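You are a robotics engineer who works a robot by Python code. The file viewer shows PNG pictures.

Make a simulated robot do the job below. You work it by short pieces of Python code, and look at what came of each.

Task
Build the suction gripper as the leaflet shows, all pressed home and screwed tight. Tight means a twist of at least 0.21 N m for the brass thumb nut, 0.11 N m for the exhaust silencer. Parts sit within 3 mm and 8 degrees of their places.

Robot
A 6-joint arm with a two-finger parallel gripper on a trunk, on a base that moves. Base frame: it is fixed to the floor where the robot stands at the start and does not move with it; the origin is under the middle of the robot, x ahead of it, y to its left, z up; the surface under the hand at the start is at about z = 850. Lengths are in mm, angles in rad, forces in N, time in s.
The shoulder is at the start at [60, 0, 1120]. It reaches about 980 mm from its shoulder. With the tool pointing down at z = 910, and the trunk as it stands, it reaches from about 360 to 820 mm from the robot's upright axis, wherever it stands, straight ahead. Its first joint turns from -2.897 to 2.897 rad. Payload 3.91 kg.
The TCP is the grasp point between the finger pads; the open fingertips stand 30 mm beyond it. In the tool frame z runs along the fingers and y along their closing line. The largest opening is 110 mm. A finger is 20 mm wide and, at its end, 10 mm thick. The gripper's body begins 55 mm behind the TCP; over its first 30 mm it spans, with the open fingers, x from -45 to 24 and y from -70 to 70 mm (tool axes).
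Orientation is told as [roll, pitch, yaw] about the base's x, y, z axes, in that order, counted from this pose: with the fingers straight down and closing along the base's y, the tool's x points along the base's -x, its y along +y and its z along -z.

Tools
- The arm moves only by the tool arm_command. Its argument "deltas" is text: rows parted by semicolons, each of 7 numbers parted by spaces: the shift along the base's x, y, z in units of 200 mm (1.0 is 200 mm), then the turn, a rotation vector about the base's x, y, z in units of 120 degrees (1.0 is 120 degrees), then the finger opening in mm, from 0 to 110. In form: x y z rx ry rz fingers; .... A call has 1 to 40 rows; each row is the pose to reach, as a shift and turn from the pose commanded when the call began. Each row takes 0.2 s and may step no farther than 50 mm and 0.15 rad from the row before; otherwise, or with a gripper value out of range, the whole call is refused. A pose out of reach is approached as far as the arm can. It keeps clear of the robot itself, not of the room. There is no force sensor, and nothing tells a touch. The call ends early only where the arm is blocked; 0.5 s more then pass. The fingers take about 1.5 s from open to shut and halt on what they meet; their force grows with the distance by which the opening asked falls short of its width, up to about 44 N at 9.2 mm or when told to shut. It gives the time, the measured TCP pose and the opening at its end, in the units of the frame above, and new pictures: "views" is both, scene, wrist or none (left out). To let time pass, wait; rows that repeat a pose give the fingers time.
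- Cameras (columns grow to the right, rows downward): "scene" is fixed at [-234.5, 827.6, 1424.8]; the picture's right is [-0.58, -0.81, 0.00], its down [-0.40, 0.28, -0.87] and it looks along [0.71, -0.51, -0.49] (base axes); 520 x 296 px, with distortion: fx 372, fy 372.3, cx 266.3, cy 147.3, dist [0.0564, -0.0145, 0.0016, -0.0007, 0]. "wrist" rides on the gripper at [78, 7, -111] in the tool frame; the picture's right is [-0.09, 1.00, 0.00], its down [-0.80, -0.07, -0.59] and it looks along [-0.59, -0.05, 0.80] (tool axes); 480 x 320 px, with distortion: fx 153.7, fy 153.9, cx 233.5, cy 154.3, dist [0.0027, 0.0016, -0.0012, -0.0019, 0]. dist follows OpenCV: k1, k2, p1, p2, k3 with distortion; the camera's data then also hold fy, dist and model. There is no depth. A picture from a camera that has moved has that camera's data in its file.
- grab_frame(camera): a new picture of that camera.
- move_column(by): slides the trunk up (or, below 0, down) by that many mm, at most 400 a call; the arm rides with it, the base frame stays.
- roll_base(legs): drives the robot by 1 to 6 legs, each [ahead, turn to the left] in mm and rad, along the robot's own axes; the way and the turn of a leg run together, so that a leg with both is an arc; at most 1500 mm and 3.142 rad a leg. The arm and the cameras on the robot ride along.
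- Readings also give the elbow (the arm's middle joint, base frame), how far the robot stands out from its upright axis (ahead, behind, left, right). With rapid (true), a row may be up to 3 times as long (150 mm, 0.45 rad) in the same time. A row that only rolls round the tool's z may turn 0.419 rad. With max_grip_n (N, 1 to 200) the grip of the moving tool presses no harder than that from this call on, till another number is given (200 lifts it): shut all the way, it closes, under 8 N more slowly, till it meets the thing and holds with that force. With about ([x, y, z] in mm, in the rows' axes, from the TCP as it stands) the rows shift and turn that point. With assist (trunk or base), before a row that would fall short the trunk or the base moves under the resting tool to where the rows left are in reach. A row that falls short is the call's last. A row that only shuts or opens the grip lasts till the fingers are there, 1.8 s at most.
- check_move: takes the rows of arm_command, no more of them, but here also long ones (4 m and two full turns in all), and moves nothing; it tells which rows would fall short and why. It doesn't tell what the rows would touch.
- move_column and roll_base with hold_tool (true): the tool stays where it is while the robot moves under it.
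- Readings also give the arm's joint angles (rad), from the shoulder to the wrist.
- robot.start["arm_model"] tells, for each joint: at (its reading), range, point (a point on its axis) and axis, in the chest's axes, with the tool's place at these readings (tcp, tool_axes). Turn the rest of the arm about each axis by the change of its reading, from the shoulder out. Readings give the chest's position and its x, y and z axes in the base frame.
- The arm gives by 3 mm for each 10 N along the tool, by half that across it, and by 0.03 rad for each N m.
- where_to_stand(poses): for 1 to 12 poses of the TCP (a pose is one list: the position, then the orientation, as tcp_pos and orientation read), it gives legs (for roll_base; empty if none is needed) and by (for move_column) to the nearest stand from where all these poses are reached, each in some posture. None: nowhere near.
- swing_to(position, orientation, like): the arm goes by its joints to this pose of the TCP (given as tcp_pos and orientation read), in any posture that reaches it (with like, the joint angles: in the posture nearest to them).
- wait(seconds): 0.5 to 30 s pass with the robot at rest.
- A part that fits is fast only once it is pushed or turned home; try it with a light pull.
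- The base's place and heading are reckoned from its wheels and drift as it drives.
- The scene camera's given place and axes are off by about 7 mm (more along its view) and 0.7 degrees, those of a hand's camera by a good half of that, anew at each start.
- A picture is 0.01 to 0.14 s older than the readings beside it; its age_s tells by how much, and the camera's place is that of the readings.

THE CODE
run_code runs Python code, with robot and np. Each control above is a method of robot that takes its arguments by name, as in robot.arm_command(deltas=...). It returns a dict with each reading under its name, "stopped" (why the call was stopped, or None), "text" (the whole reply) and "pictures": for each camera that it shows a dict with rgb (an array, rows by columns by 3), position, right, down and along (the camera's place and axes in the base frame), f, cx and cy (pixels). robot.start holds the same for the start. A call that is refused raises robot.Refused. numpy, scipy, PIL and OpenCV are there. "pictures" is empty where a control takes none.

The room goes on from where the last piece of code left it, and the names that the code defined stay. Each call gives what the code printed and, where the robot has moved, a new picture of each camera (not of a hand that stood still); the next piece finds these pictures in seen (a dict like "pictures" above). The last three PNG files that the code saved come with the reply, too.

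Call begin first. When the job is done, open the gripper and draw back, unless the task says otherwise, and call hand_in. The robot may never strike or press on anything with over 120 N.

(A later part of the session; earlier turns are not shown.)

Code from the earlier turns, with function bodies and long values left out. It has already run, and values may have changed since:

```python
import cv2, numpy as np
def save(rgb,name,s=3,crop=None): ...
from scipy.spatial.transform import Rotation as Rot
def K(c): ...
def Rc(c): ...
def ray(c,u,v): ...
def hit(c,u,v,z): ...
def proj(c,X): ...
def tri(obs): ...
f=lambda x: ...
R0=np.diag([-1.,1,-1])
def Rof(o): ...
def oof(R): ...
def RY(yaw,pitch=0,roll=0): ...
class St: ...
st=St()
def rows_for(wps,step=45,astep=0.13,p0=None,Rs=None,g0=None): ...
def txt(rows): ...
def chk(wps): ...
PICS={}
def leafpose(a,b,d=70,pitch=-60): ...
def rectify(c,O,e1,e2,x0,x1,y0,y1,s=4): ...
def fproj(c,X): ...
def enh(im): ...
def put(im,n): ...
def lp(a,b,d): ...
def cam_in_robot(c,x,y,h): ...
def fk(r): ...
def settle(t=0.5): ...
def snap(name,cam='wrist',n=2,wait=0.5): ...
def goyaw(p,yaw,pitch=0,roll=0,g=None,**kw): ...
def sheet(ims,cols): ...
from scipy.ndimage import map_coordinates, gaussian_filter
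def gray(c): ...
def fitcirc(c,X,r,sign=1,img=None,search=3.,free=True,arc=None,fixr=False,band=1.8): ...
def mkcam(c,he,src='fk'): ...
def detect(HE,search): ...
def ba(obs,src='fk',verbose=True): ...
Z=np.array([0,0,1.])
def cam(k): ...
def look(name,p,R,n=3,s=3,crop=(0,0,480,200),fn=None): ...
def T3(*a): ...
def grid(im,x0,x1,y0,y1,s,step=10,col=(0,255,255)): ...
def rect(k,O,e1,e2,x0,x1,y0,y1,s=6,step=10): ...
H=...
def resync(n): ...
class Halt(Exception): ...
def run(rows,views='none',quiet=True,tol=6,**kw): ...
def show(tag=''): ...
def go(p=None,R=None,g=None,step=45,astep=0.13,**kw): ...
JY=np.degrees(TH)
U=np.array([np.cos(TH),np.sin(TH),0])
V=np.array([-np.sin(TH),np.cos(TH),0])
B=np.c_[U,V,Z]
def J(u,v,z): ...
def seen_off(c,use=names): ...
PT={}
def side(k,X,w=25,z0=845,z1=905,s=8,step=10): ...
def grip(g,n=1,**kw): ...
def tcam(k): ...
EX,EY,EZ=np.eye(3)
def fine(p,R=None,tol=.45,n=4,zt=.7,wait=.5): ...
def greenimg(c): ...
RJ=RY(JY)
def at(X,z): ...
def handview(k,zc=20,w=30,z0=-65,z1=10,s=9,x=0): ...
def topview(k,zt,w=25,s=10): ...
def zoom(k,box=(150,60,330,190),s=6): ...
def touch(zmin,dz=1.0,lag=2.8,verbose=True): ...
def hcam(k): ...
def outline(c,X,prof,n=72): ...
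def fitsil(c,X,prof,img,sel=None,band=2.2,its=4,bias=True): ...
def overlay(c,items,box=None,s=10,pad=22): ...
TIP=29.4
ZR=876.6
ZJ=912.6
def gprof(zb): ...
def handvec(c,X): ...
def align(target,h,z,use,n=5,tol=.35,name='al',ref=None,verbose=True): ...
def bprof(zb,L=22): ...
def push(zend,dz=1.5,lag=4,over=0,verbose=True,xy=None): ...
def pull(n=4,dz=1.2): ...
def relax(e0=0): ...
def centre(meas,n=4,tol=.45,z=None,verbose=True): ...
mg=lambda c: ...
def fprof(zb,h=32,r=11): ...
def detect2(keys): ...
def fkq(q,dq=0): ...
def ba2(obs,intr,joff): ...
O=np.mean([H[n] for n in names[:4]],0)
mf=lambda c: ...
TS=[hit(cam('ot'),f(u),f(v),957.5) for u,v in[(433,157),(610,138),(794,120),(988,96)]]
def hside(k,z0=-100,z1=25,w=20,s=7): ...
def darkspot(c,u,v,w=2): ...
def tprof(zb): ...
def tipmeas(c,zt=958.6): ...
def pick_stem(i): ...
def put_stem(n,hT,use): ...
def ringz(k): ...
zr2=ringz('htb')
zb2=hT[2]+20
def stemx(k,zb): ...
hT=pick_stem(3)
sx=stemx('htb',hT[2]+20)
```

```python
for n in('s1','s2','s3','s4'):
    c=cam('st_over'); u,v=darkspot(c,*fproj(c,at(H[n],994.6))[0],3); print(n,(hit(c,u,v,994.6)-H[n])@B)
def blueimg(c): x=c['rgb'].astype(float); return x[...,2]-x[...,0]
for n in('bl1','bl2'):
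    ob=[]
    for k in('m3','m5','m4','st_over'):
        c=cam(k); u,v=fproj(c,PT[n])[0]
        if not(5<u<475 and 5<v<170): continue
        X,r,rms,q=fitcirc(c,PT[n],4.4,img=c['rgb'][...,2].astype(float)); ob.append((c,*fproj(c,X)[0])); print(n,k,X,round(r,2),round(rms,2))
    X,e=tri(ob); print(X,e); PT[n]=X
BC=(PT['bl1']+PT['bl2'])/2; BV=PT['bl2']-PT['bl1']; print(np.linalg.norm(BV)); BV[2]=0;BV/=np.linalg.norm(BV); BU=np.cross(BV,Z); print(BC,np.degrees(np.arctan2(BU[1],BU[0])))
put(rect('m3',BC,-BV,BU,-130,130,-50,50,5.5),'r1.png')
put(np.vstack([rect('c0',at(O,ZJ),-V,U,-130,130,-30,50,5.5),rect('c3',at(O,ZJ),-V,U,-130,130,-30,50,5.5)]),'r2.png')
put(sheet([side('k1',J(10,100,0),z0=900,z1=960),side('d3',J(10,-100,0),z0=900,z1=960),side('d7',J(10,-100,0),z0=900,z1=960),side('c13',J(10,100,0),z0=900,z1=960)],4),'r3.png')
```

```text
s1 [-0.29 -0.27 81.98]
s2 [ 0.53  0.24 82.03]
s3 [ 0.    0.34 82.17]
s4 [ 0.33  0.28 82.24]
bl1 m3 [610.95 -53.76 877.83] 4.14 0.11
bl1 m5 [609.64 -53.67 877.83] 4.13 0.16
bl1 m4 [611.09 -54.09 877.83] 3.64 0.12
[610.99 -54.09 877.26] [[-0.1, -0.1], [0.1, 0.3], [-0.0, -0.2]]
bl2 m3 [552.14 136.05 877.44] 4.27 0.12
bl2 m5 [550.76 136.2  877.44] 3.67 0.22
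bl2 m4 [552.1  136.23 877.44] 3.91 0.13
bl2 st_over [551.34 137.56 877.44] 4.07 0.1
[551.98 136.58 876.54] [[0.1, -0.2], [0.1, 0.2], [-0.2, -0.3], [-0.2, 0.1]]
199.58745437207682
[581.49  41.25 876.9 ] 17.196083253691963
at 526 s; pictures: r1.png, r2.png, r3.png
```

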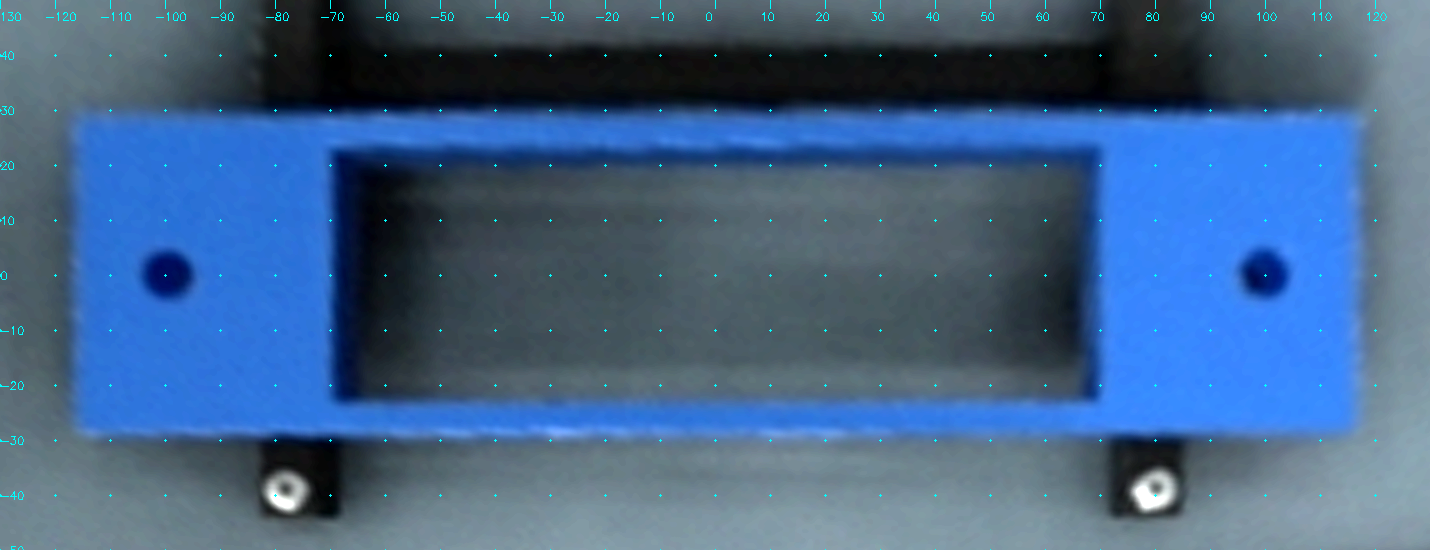

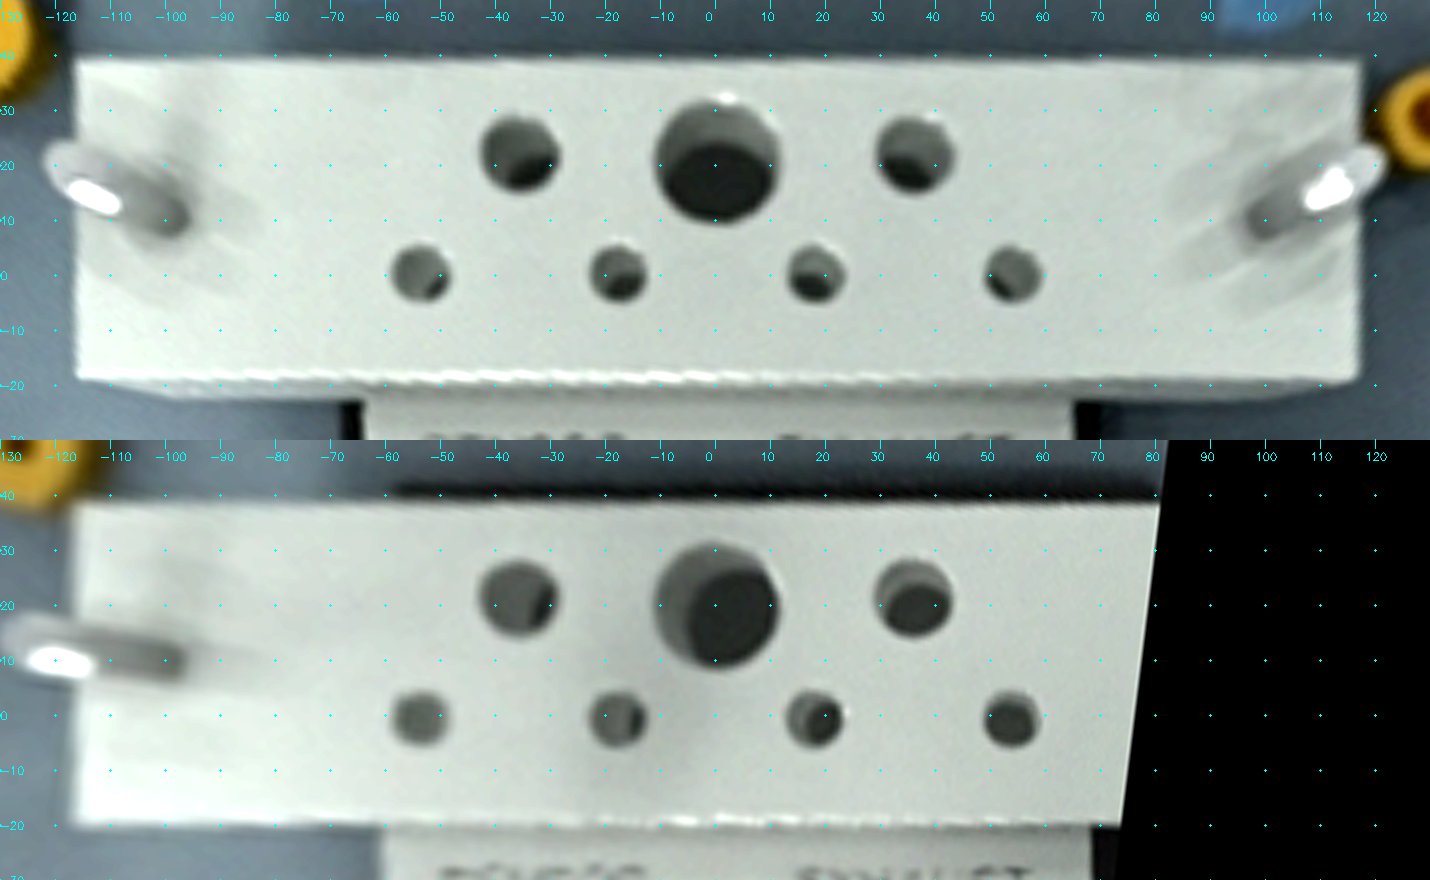

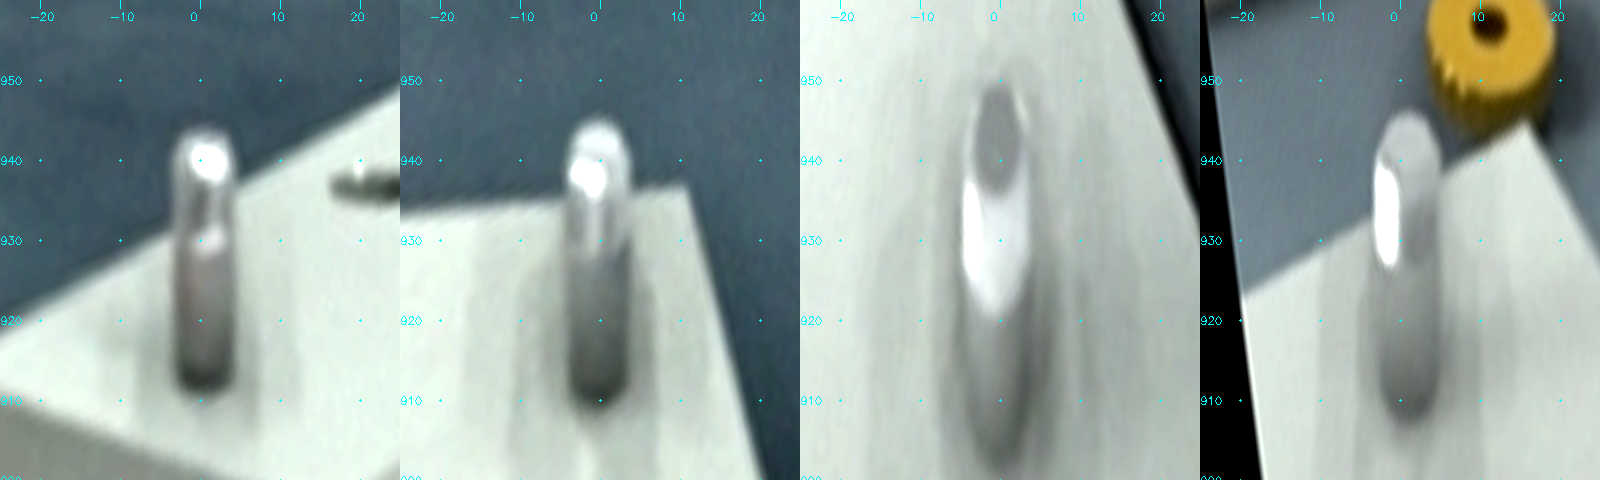

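```python
print('rail screws',T3(('m3',537,156),('m4',802,418),('m5',354,435)),T3(('m3',943,111),('m4',1105,395),('m5',611,417)))
RP=RY(JY+90)
go(at(st.p,1050),g=80); go(at(BC-8*BV,1050)); go(at(BC-8*BV,960),RY(17.2+90),step=30)
c=snap('b0',n=3); show()
put(np.vstack([rect('m4',at(BC-29*BU,0),-BV,Z,-130,130,845,890,5.5,5),rect('b0',BC,-BV,BU,-130,130,-60,60,5.5)]),'r1.png')
```

```text
rail screws (array([569.26, -50.6 , 863.45]), [[-0.4, -0.3], [0.0, -0.3], [0.3, 0.3]]) (array([519.63, 109.34, 863.77]), [[-0.2, 0.1], [0.2, -0.2], [0.0, 0.1]])
 t 532.5 fk [583.72  33.52 959.26] err [-0.13 -0.08 -0.74] rot [ 0.02  0.07 -0.15] g 80.5
at 533 s; pictures: scene, wrist, r1.png
```

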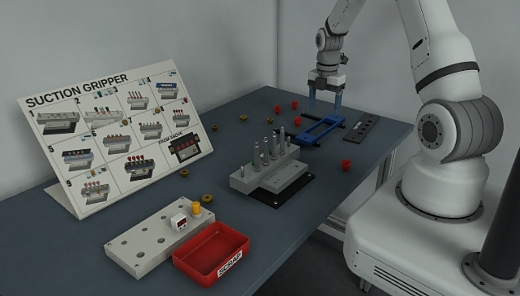

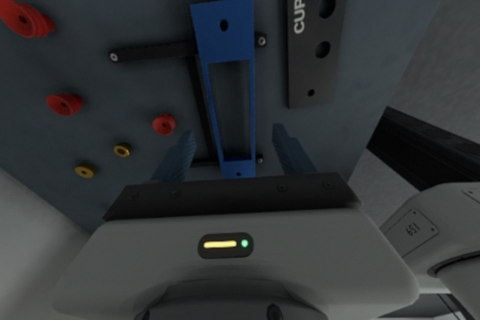

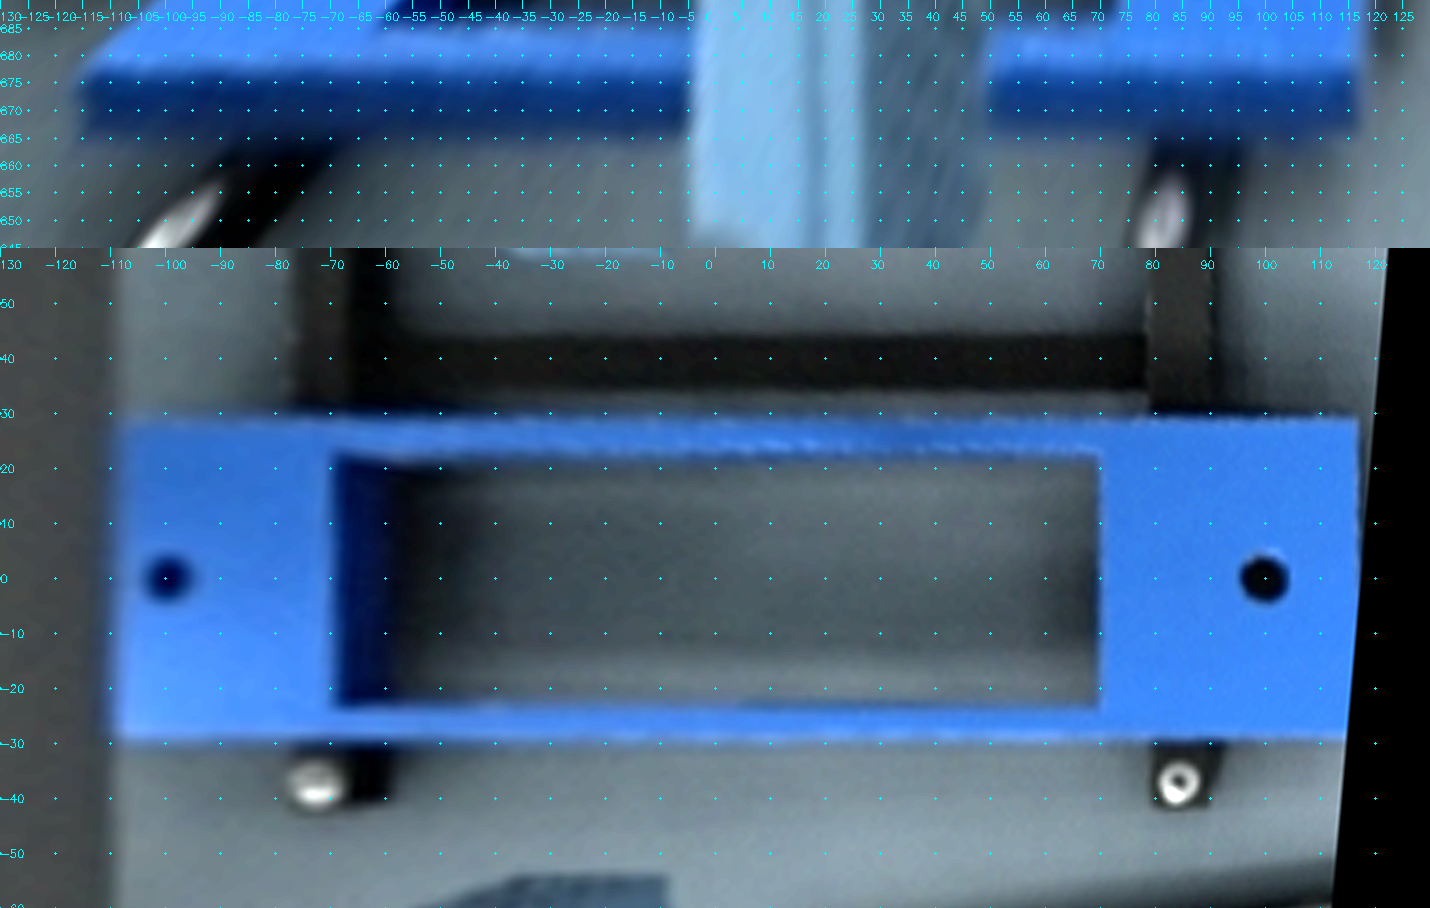

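```python
def edgefit(c,P0,d,n,s0,s1,img,sign=1,band=2.5,m=40):
    """straight edge through P0 along d; n points outward; img high inside if sign=1. returns (s, offset, weight)"""
    s=np.linspace(s0,s1,m); t=np.arange(-band,band+.01,.1)
    def sm(o):
        Pn=np.array(P0,float)+s[:,None,None]*d+(t[None,:,None]+o)*n; uv=fproj(c,Pn.reshape(-1,3)); 
        return map_coordinates(img,[uv[:,1],uv[:,0]],order=1,mode='constant',cval=np.nan).reshape(len(s),len(t))
    I=sign*(sm(-.5)-sm(.5)); ok=np.isfinite(I).all(1); I=np.nan_to_num(I); q=np.maximum(I.max(1),0)*ok
    w=np.maximum(I-.5*I.max(1,keepdims=True),0)+1e-9
    return s,(w*t).sum(1)/w.sum(1),q
def linefit(s,e,q):
    W=np.minimum(q/(np.median(q[q>0])+1e-6),1);W2=W.copy();A=np.c_[np.ones(len(s)),s]
    for k in range(5):
        x=np.linalg.lstsq(A*W2[:,None],e*W2,rcond=None)[0]; r=e-A@x; W2=W/np.sqrt(1+(r/.2)**2)
    return x
def frame_in_hand(k,zt,xh=-92):
    c=hcam(k); img=blueimg(c)
    l=linefit(*edgefit(c,[0,29,zt],EX,EY,-95,-25,img)); r=linefit(*edgefit(c,[0,-29,zt],EX,-EY,-95,-25,img))
    X,rad,rms,q=fitcirc(c,[xh,0,zt],4.3,img=c['rgb'][...,2].astype(float))
    w=linefit(*edgefit(c,[X[0]+30,0,zt],EY,EX,-18,18,img,band=3))
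    print('left',l,'right',r,'yaw',np.degrees((l[1]-r[1])/2).round(2),'y0',((l[0]-r[0])/2).round(2),'hole',X,round(rad,2),round(rms,2),'win',w[0].round(2))
    return X,(l[1]-r[1])/2,(l[0]-r[0])/2
go(at(BC-8*BV,915),g=72,step=20); fine(at(BC-8*BV,915)); go(st.p-[0,0,19],step=7); fine(at(BC-8*BV,896))
c=snap('b1',n=3); frame_in_hand('b1',877-c['fk'][0][2])
grip(0,max_grip_n=200); c=snap('b2',n=3); show(); ztB=877-c['fk'][0][2]; frame_in_hand('b2',ztB)
go(st.p+[0,0,8],step=3); go(st.p+[0,0,32],step=10); c=snap('b3',n=3); show(); frame_in_hand('b3',ztB)
put(np.vstack([rect(hcam(k),[0,0,ztB],EX,EY,-115,60,-45,45,7) for k in('b2','b3')]),'r1.png')
```

```text
left [0.64 0.01] right [-0.32 -0.  ] yaw 0.37 y0 0.48 hole [-90.74   0.14 -18.94] 4.25 0.11 win -0.37
 t 543.8 fk [583.35  33.63 895.47] err [-0.38 -0.58 -1.2 ] rot [ 0.06  0.18 -0.26] g 57.4
left [0.58 0.01] right [-0.33 -0.  ] yaw 0.31 y0 0.46 hole [-91.4    0.3  -18.47] 4.25 0.14 win -0.38
 t 546.6 fk [584.88  34.02 936.04] err [ 1.16 -0.19 -0.64] rot [-0.08 -0.02 -0.17] g 57.4
left [0.5  0.01] right [-0.35 -0.  ] yaw 0.27 y0 0.42 hole [-91.51   0.2  -18.47] 4.69 0.15 win -0.43
at 547 s; pictures: scene, wrist, r1.png
```

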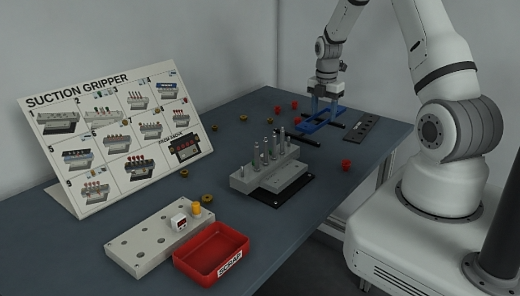

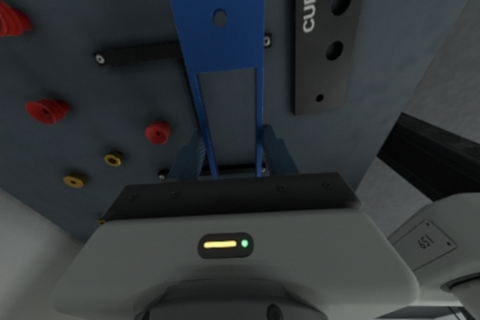

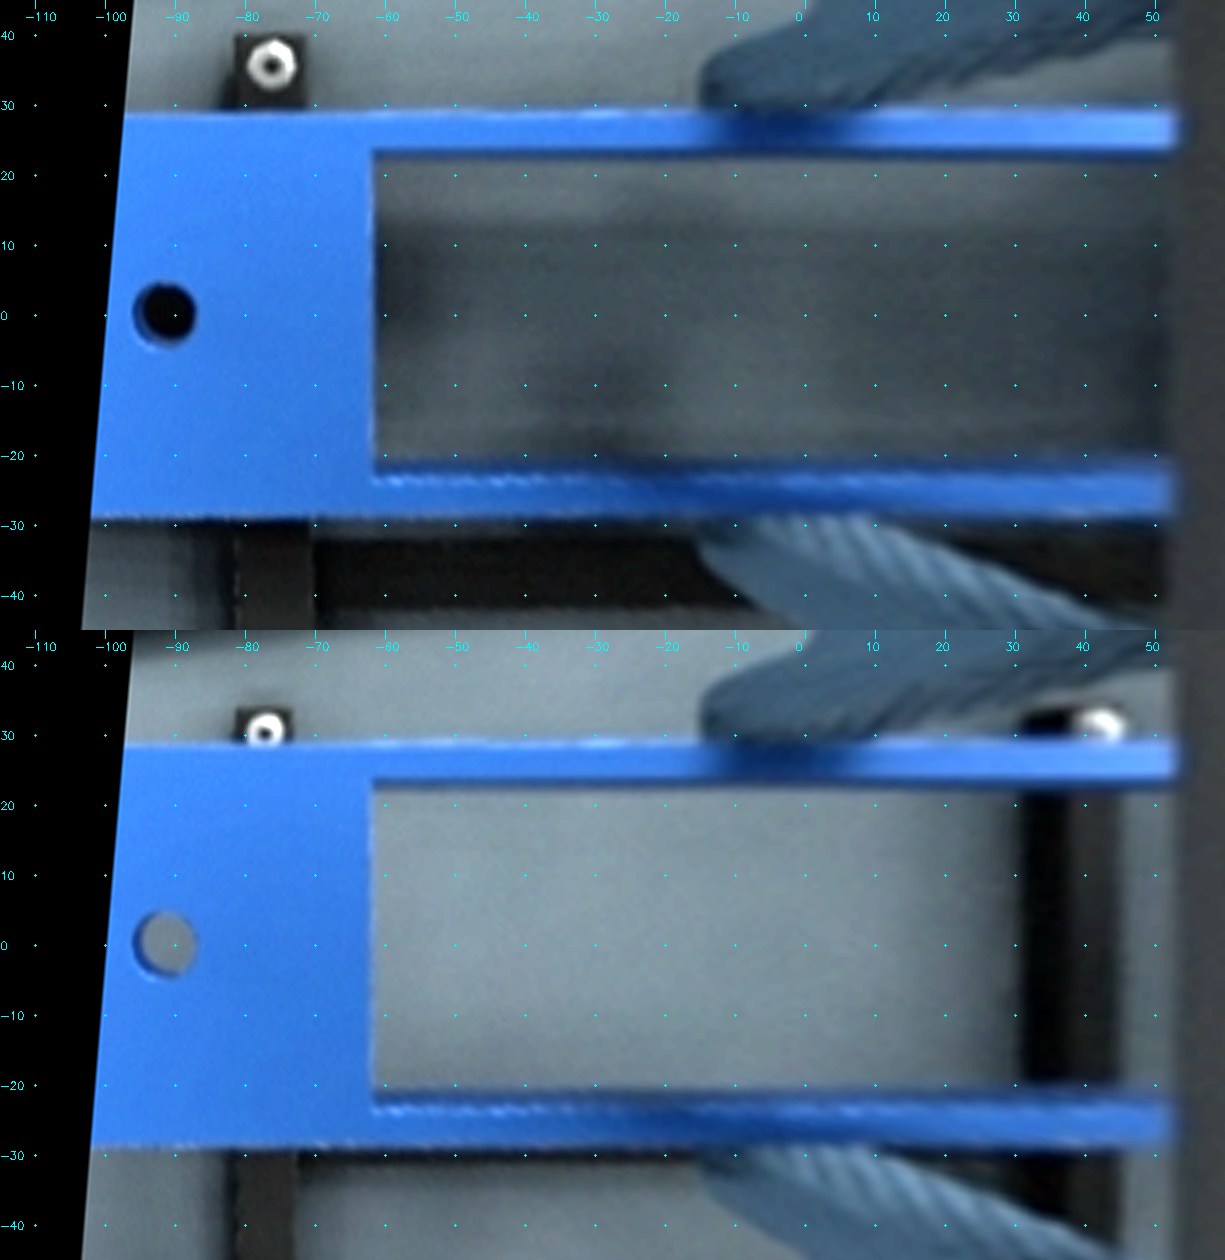

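```python
def fine_rot(Rt,tol=.12,n=3,about=None):
    for i in range(n):
        settle(); Rf=fk(st.last)[1]; e=Rot.from_matrix(Rt@Rf.T).as_rotvec()
        if np.degrees(np.abs(e)).max()<tol: break
        go(None,Rot.from_rotvec(e*.8).as_matrix()@st.R)
    return np.degrees(e)
hB=np.array([8.2,.45,ztB-14]); RB=RY(JY+90-.22)
def tcp_for(X,h,R,z): return at(np.array(X)-R@R0@np.array(h,float),z)
go(at(st.p,1050),step=30); go(tcp_for(J(10,0,0),hB,RB,1050),RB,step=35)
fine(tcp_for(J(10,0,0),hB,RB,1036)); c=snap('b4'); frame_in_hand('b4',ztB)
go(st.p-[0,0,50],step=8); print(fine_rot(RB)); fine(tcp_for(J(10,0,0),hB,RB,980.5)); c=snap('b5',n=3); show()
print([(n,seen_off(cam('b5'),[n])) for n in('X','p1','p2')])
save(enh(c['rgb']),'r1.png',5,(120,0,400,190))
```

```text
left [-0.06  0.  ] right [-0.62 -0.  ] yaw 0.15 y0 0.28 hole [-91.44   0.2  -18.47] 5.0 0.28 win -0.6
[ 0.03 -0.07  0.03]
 t 559.3 fk [462.02 340.29 980.28] err [ 0.14 -0.93 -0.19] rot [-0.03  0.07 -0.08] g 57.4
numpy/_core/fromnumeric.py:3860: RuntimeWarning: Mean of empty slice.
  return _methods._mean(a, axis=axis, dtype=dtype,
numpy/_core/_methods.py:144: RuntimeWarning: invalid value encountered in scalar divide
  ret = ret.dtype.type(ret / rcount)
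[('X', (array([-0.11, -0.09,  0.  ]), 1)), ('p1', (np.float64(nan), 0)), ('p2', (np.float64(nan), 0))]
at 559 s; pictures: scene, wrist, r1.png
```

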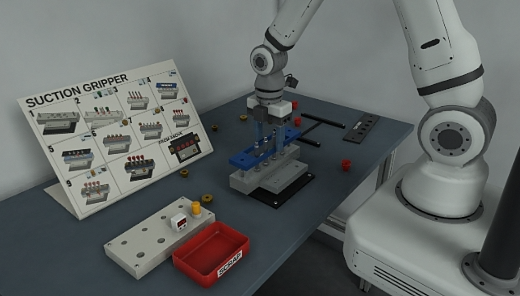

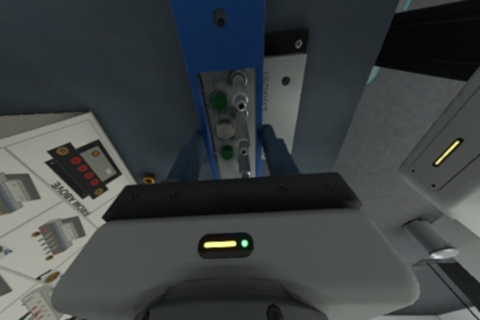

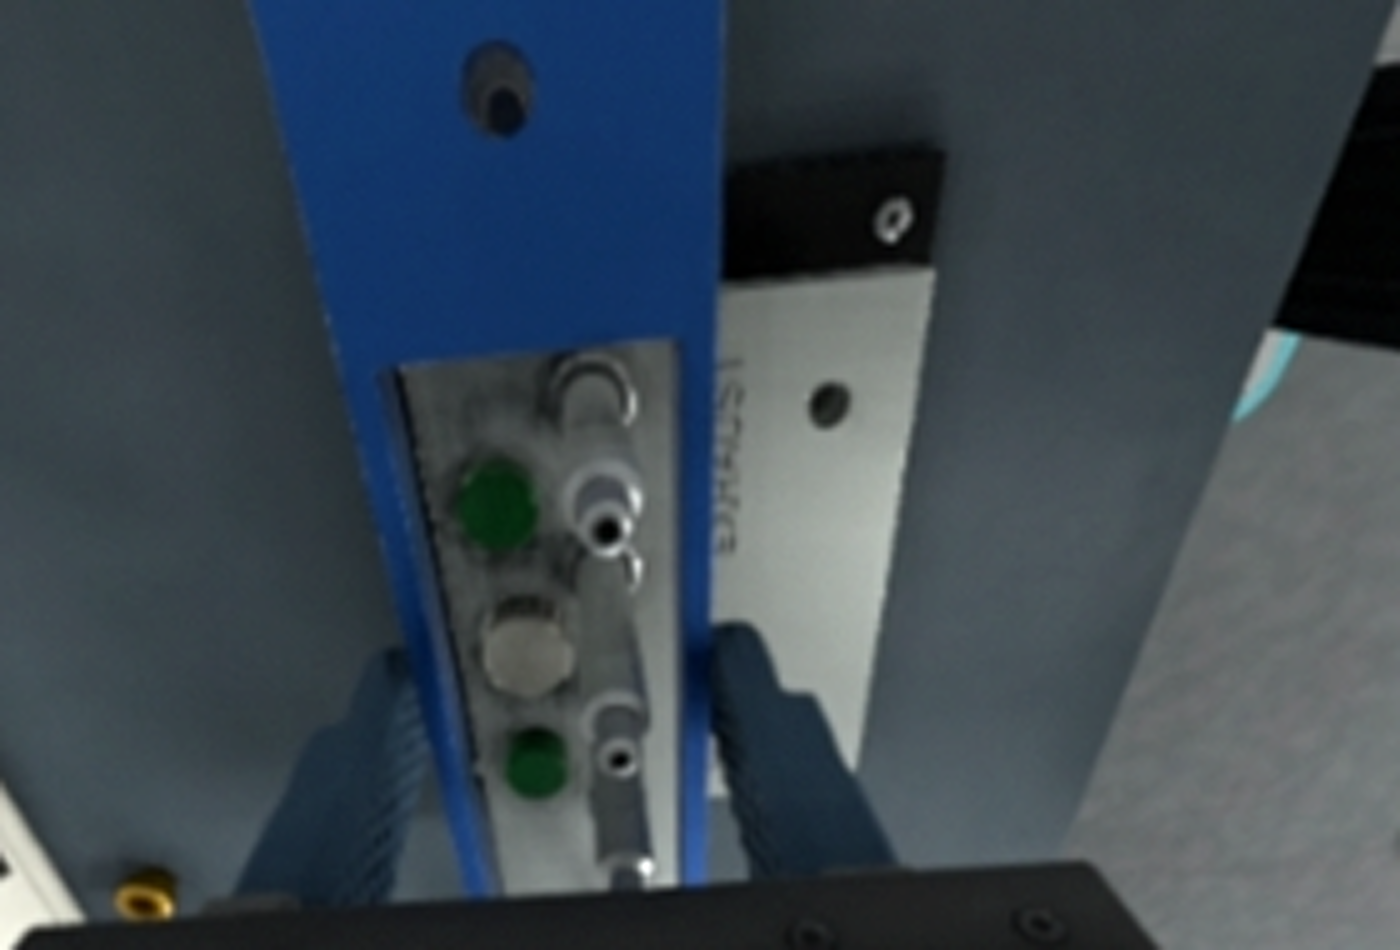

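```python
a=overlay(cam('b5'),[(J(10,-100,0),[(3,942.6)]),(cam('b5')['fk'][0]+cam('b5')['fk'][1]@R0@[-91.8,.1,0],[(4.5,980.3+ztB-14)])],box=(200,0,240,35),s=16)
z,l=push(ZJ-hB[2]+2,lag=3.5); print('seat',ZJ-hB[2]); c=snap('b6',n=3); show(); frame_in_hand('b6',ztB)
put(sheet([a,zoom('b6',(160,0,320,190),4)],2),'r1.png')
```

```text
push z(lag|du,dv): 978.2(-0.6|0.3,0.0) 975.8(-1.5|-0.3,-0.9) 975.8(0.0|-0.3,-0.9) 974.5(0.3|-0.9,-0.7) 972.9(0.1|-0.3,-0.5) 971.2(-0.1|-0.7,-0.4) 969.1(-0.7|-0.9,-0.6) 968.3(-0.0|-0.3,-0.1) 966.2(-0.6|-0.9,-0.6) 965.3(0.1|0.8,0.3) 965.3(1.6|0.8,0.3) 962.0(-0.3|-0.3,0.2) 960.9(0.1|-0.1,0.2) 959.5(0.2|0.2,0.2) 957.1(-0.6|0.2,1.7) 956.3(0.0|-0.7,0.8) 954.6(-0.2|0.4,-0.3) 953.4(0.1|-0.4,0.2) 951.7(-0.1|-0.9,0.2) 950.4(0.2|-0.6,-0.0) 949.6(0.8|0.8,0.2) 946.3(-1.0|-0.9,0.1) -> z 946.27 lag -1.0 g 57.4
seat 945.0732359872708
 t 571.5 fk [461.09 340.24 946.27] err [-0.78 -0.99 -1.2 ] rot [ 0.03  0.15 -0.06] g 57.4
left [-0.04  0.  ] right [-0.37 -0.  ] yaw 0.07 y0 0.17 hole [-93.8   -0.36 -18.47] 4.75 0.61 win 1.87
at 572 s; pictures: scene, wrist, r1.png
```

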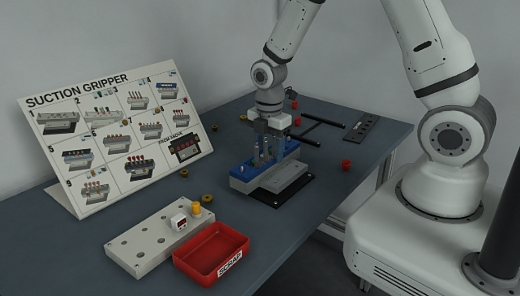

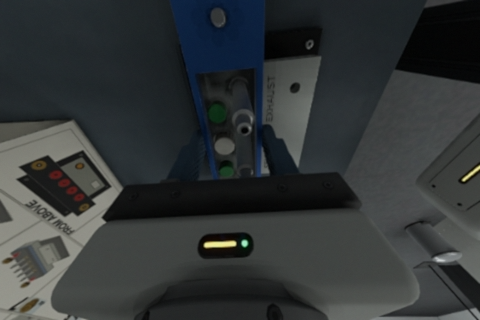

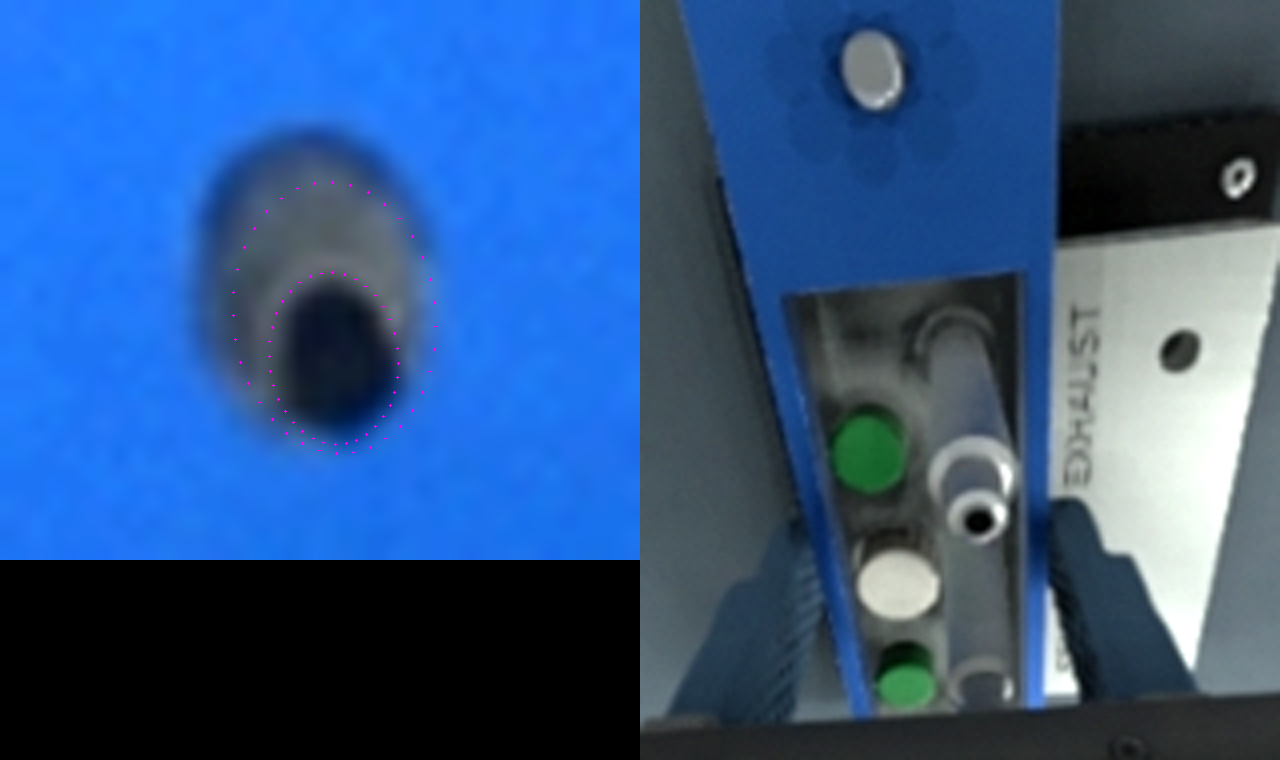

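```python
z,l=push(940,dz=1.2,lag=6); print('frame top',z+ztB)
relax(); grip(72); go(st.p+[0,0,20],step=8); go(at(st.p,1050),step=15)
look('b7',J(60,0,1050),RJ,fn='r1.png')
put(rect('b7',at(O,926.6),-V,U,-130,130,-50,50,5.5),'r2.png')
```

```text
push z(lag|du,dv): 946.3(1.2|1.3,-0.0) 946.3(2.4|1.3,-0.0) 945.9(3.2|0.2,0.0) 945.4(4.0|1.2,-0.8) 945.4(5.2|1.2,-0.6) 945.4(6.4|1.2,-0.6) -> z 945.43 lag 6.4 g 57.6
frame top 926.9540928371155
at 583 s; pictures: scene, wrist, r1.png, r2.png
```

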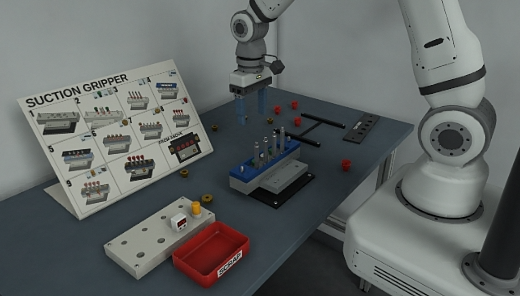

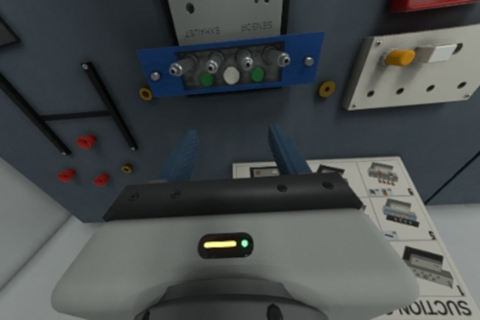

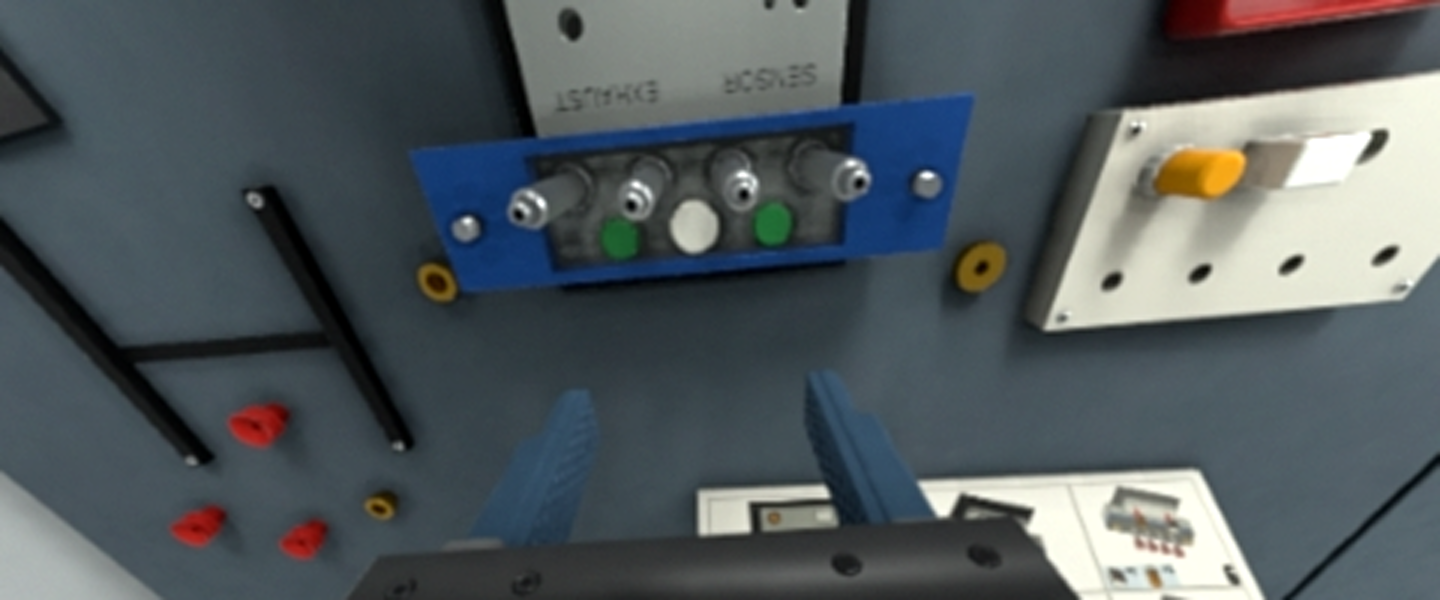

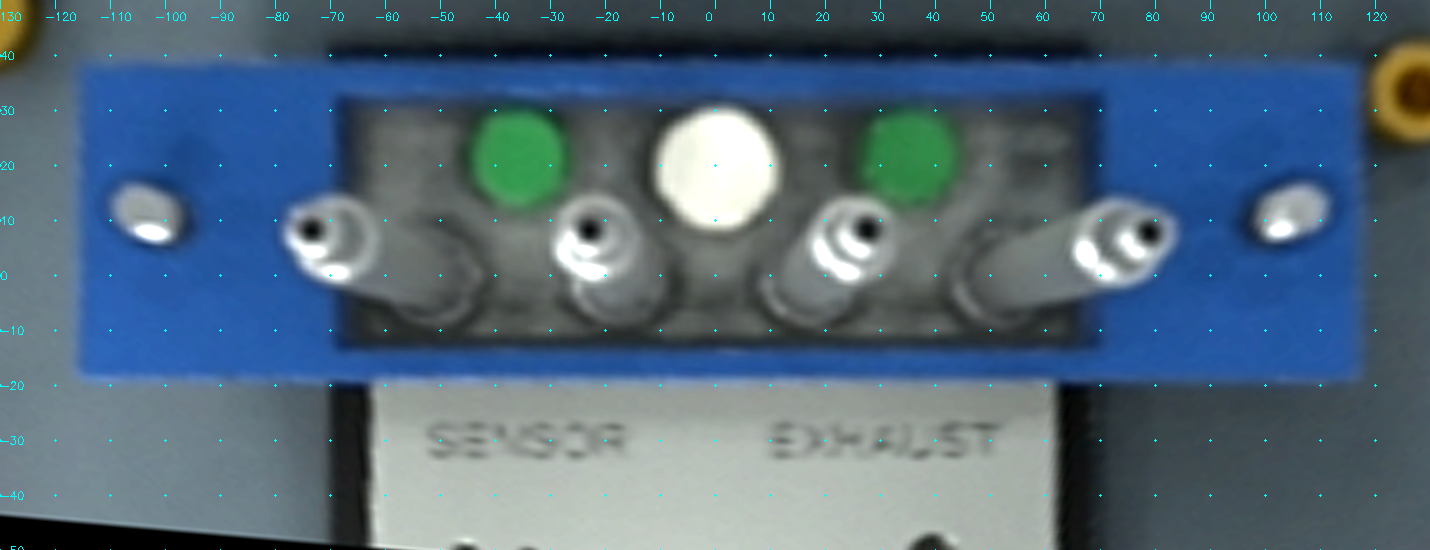

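```python
PC=(PT['pl1']+PT['pl2'])/2; PV=PT['pl2']-PT['pl1']; PV[2]=0; PV/=np.linalg.norm(PV); PU=np.cross(PV,Z); PYAW=np.degrees(np.arctan2(PU[1],PU[0])); print(PC,PYAW)
go(J(60,-150,1050),g=80); go(at(PC+8*PV,1020),RY(PYAW-90)); go(at(PC+8*PV,950),step=25)
c=snap('p0',n=4); show()
def enh2(im): 
    im=im.astype(float); lo=np.percentile(im,0.3); hi=np.percentile(im,90); return np.clip((im-lo)/(hi-lo)*230,0,255).astype(np.uint8)
def rect2(k,O,e1,e2,x0,x1,y0,y1,s=6,step=10):
    c=cam(k) if isinstance(k,str) else k
    return grid(enh2(rectify(c,np.array(O,float),e1,e2,x0,x1,y0,y1,s)),x0,x1,y0,y1,s,step)
put(np.vstack([rect2(k,at(PC,858.6),-PV,PU,-130,130,-45,45,5.5) for k in('p0','m4')]),'r1.png')
put(np.vstack([rect2('b0',at(PC+29*PU,0),-PV,Z,-130,130,840,875,5.5,5),rect2('m5',at(PC+117*PV,0),-PU,Z,-130,130,840,875,5.5,5)]),'r2.png')
```

```text
[ 529.38 -102.11  859.23] 25.180190052781573
 t 588.6 fk [528.06 -94.7  949.62] err [ 2.08  0.18 -0.38] rot [ 0.11 -0.04  0.14] g 80.4
at 589 s; pictures: scene, wrist, r1.png, r2.png
```

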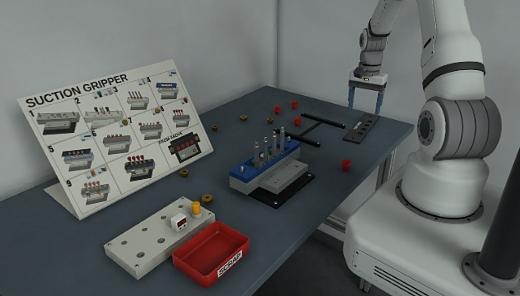

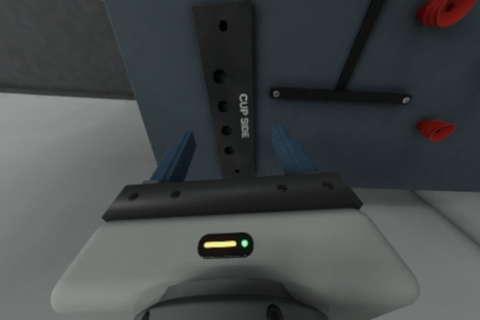

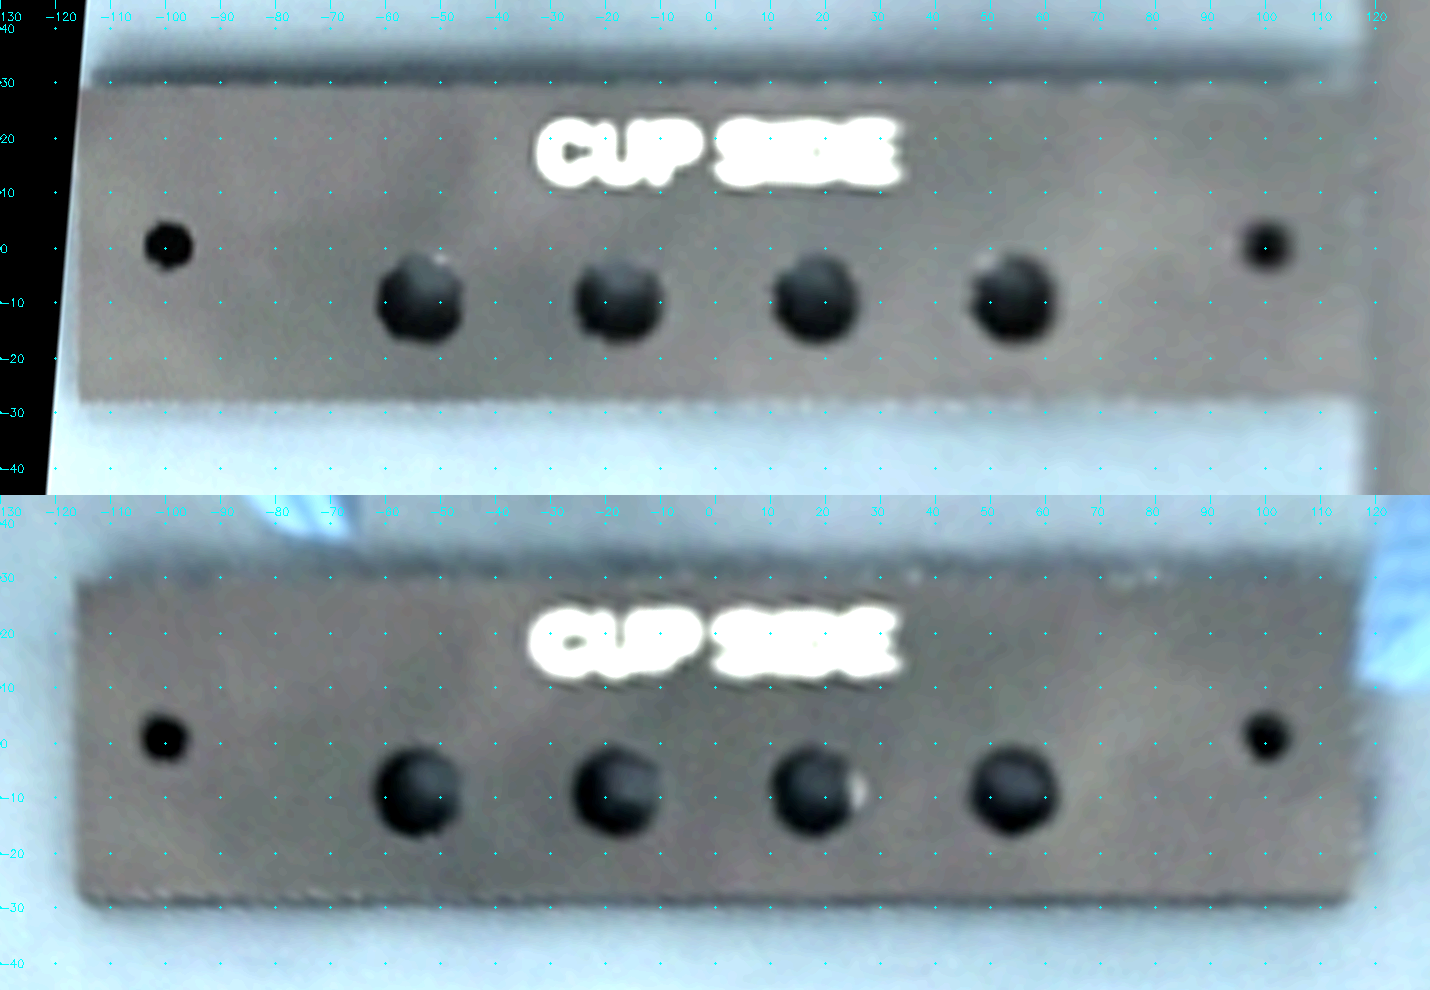

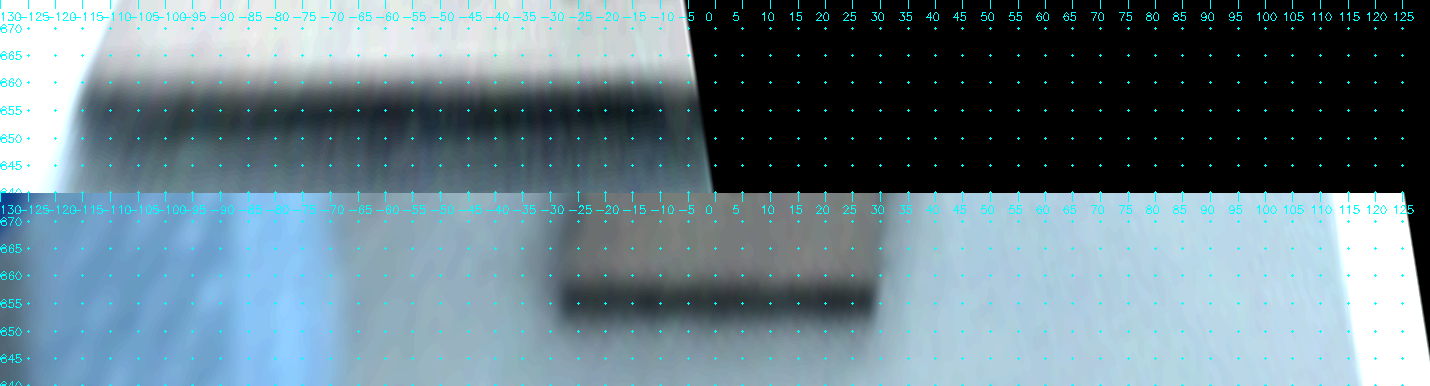

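```python
def plate_in_hand(k,zt,xh=-92,y=0):
    c=hcam(k); G=gray(c); pts=[]
    for dx,dy,r in [(0,0,4.4),(46,-10,8),(82,-10,8),(118,-10,8)]:
        X,rad,rms,q=fitcirc(c,[xh+dx,y+dy,zt],r,img=G if not isinstance(k,str) or not k.endswith('i') else -G); pts.append(X); print('  hole',X-[dx,dy,0],round(rad,2),round(rms,2),round(q,1))
    return pts
PC=PC+.5*PU
RPl=RY(PYAW-90)
go(at(PC+8*PV,895),g=70,step=20); print(fine_rot(RPl)); fine(at(PC+8*PV,895)); go(st.p-[0,0,11],step=5); fine(at(PC+8*PV,884))
z=touch(874,lag=2.2); print('table',z-TIP); zc=z
go(st.p+[0,0,2.0]); c=snap('p1',n=4); show()
grip(0,max_grip_n=200); c=snap('p2',n=4); show(); zbP=-TIP-(c['fk'][0][2]-zc); print(zbP)
go(st.p+[0,0,8],step=2.5); go(st.p+[0,0,22],step=8); c=snap('p3',n=4); show()
put(np.vstack([rect2(hcam(k),[0,0,zbP+7],EX,EY,-115,60,-45,45,7) for k in('p2','p3')]),'r1.png')
```

```text
[ 0.26 -0.18 -0.06]
touch [(883.9, 883.7), (882.9, 882.1), (881.9, 882.1), (880.9, 879.9), (879.9, 880.1), (878.9, 879.5), (877.9, 880.0)] -> 879.98 lag 2.72
table 850.5823340653156
 t 602.6 fk [526.84 -95.28 880.14] err [ 0.   -1.49  0.2 ] rot [-0.19  0.07  0.26] g 70.6
 t 604.4 fk [527.43 -94.14 879.53] err [ 0.59 -0.35 -0.42] rot [-0.05  0.18  0.17] g 57.7
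-28.94495919221449
 t 607.2 fk [526.65 -94.97 909.35] err [-0.18 -1.18 -0.6 ] rot [-0.06  0.19  0.16] g 57.7
at 607 s; pictures: scene, wrist, r1.png
```

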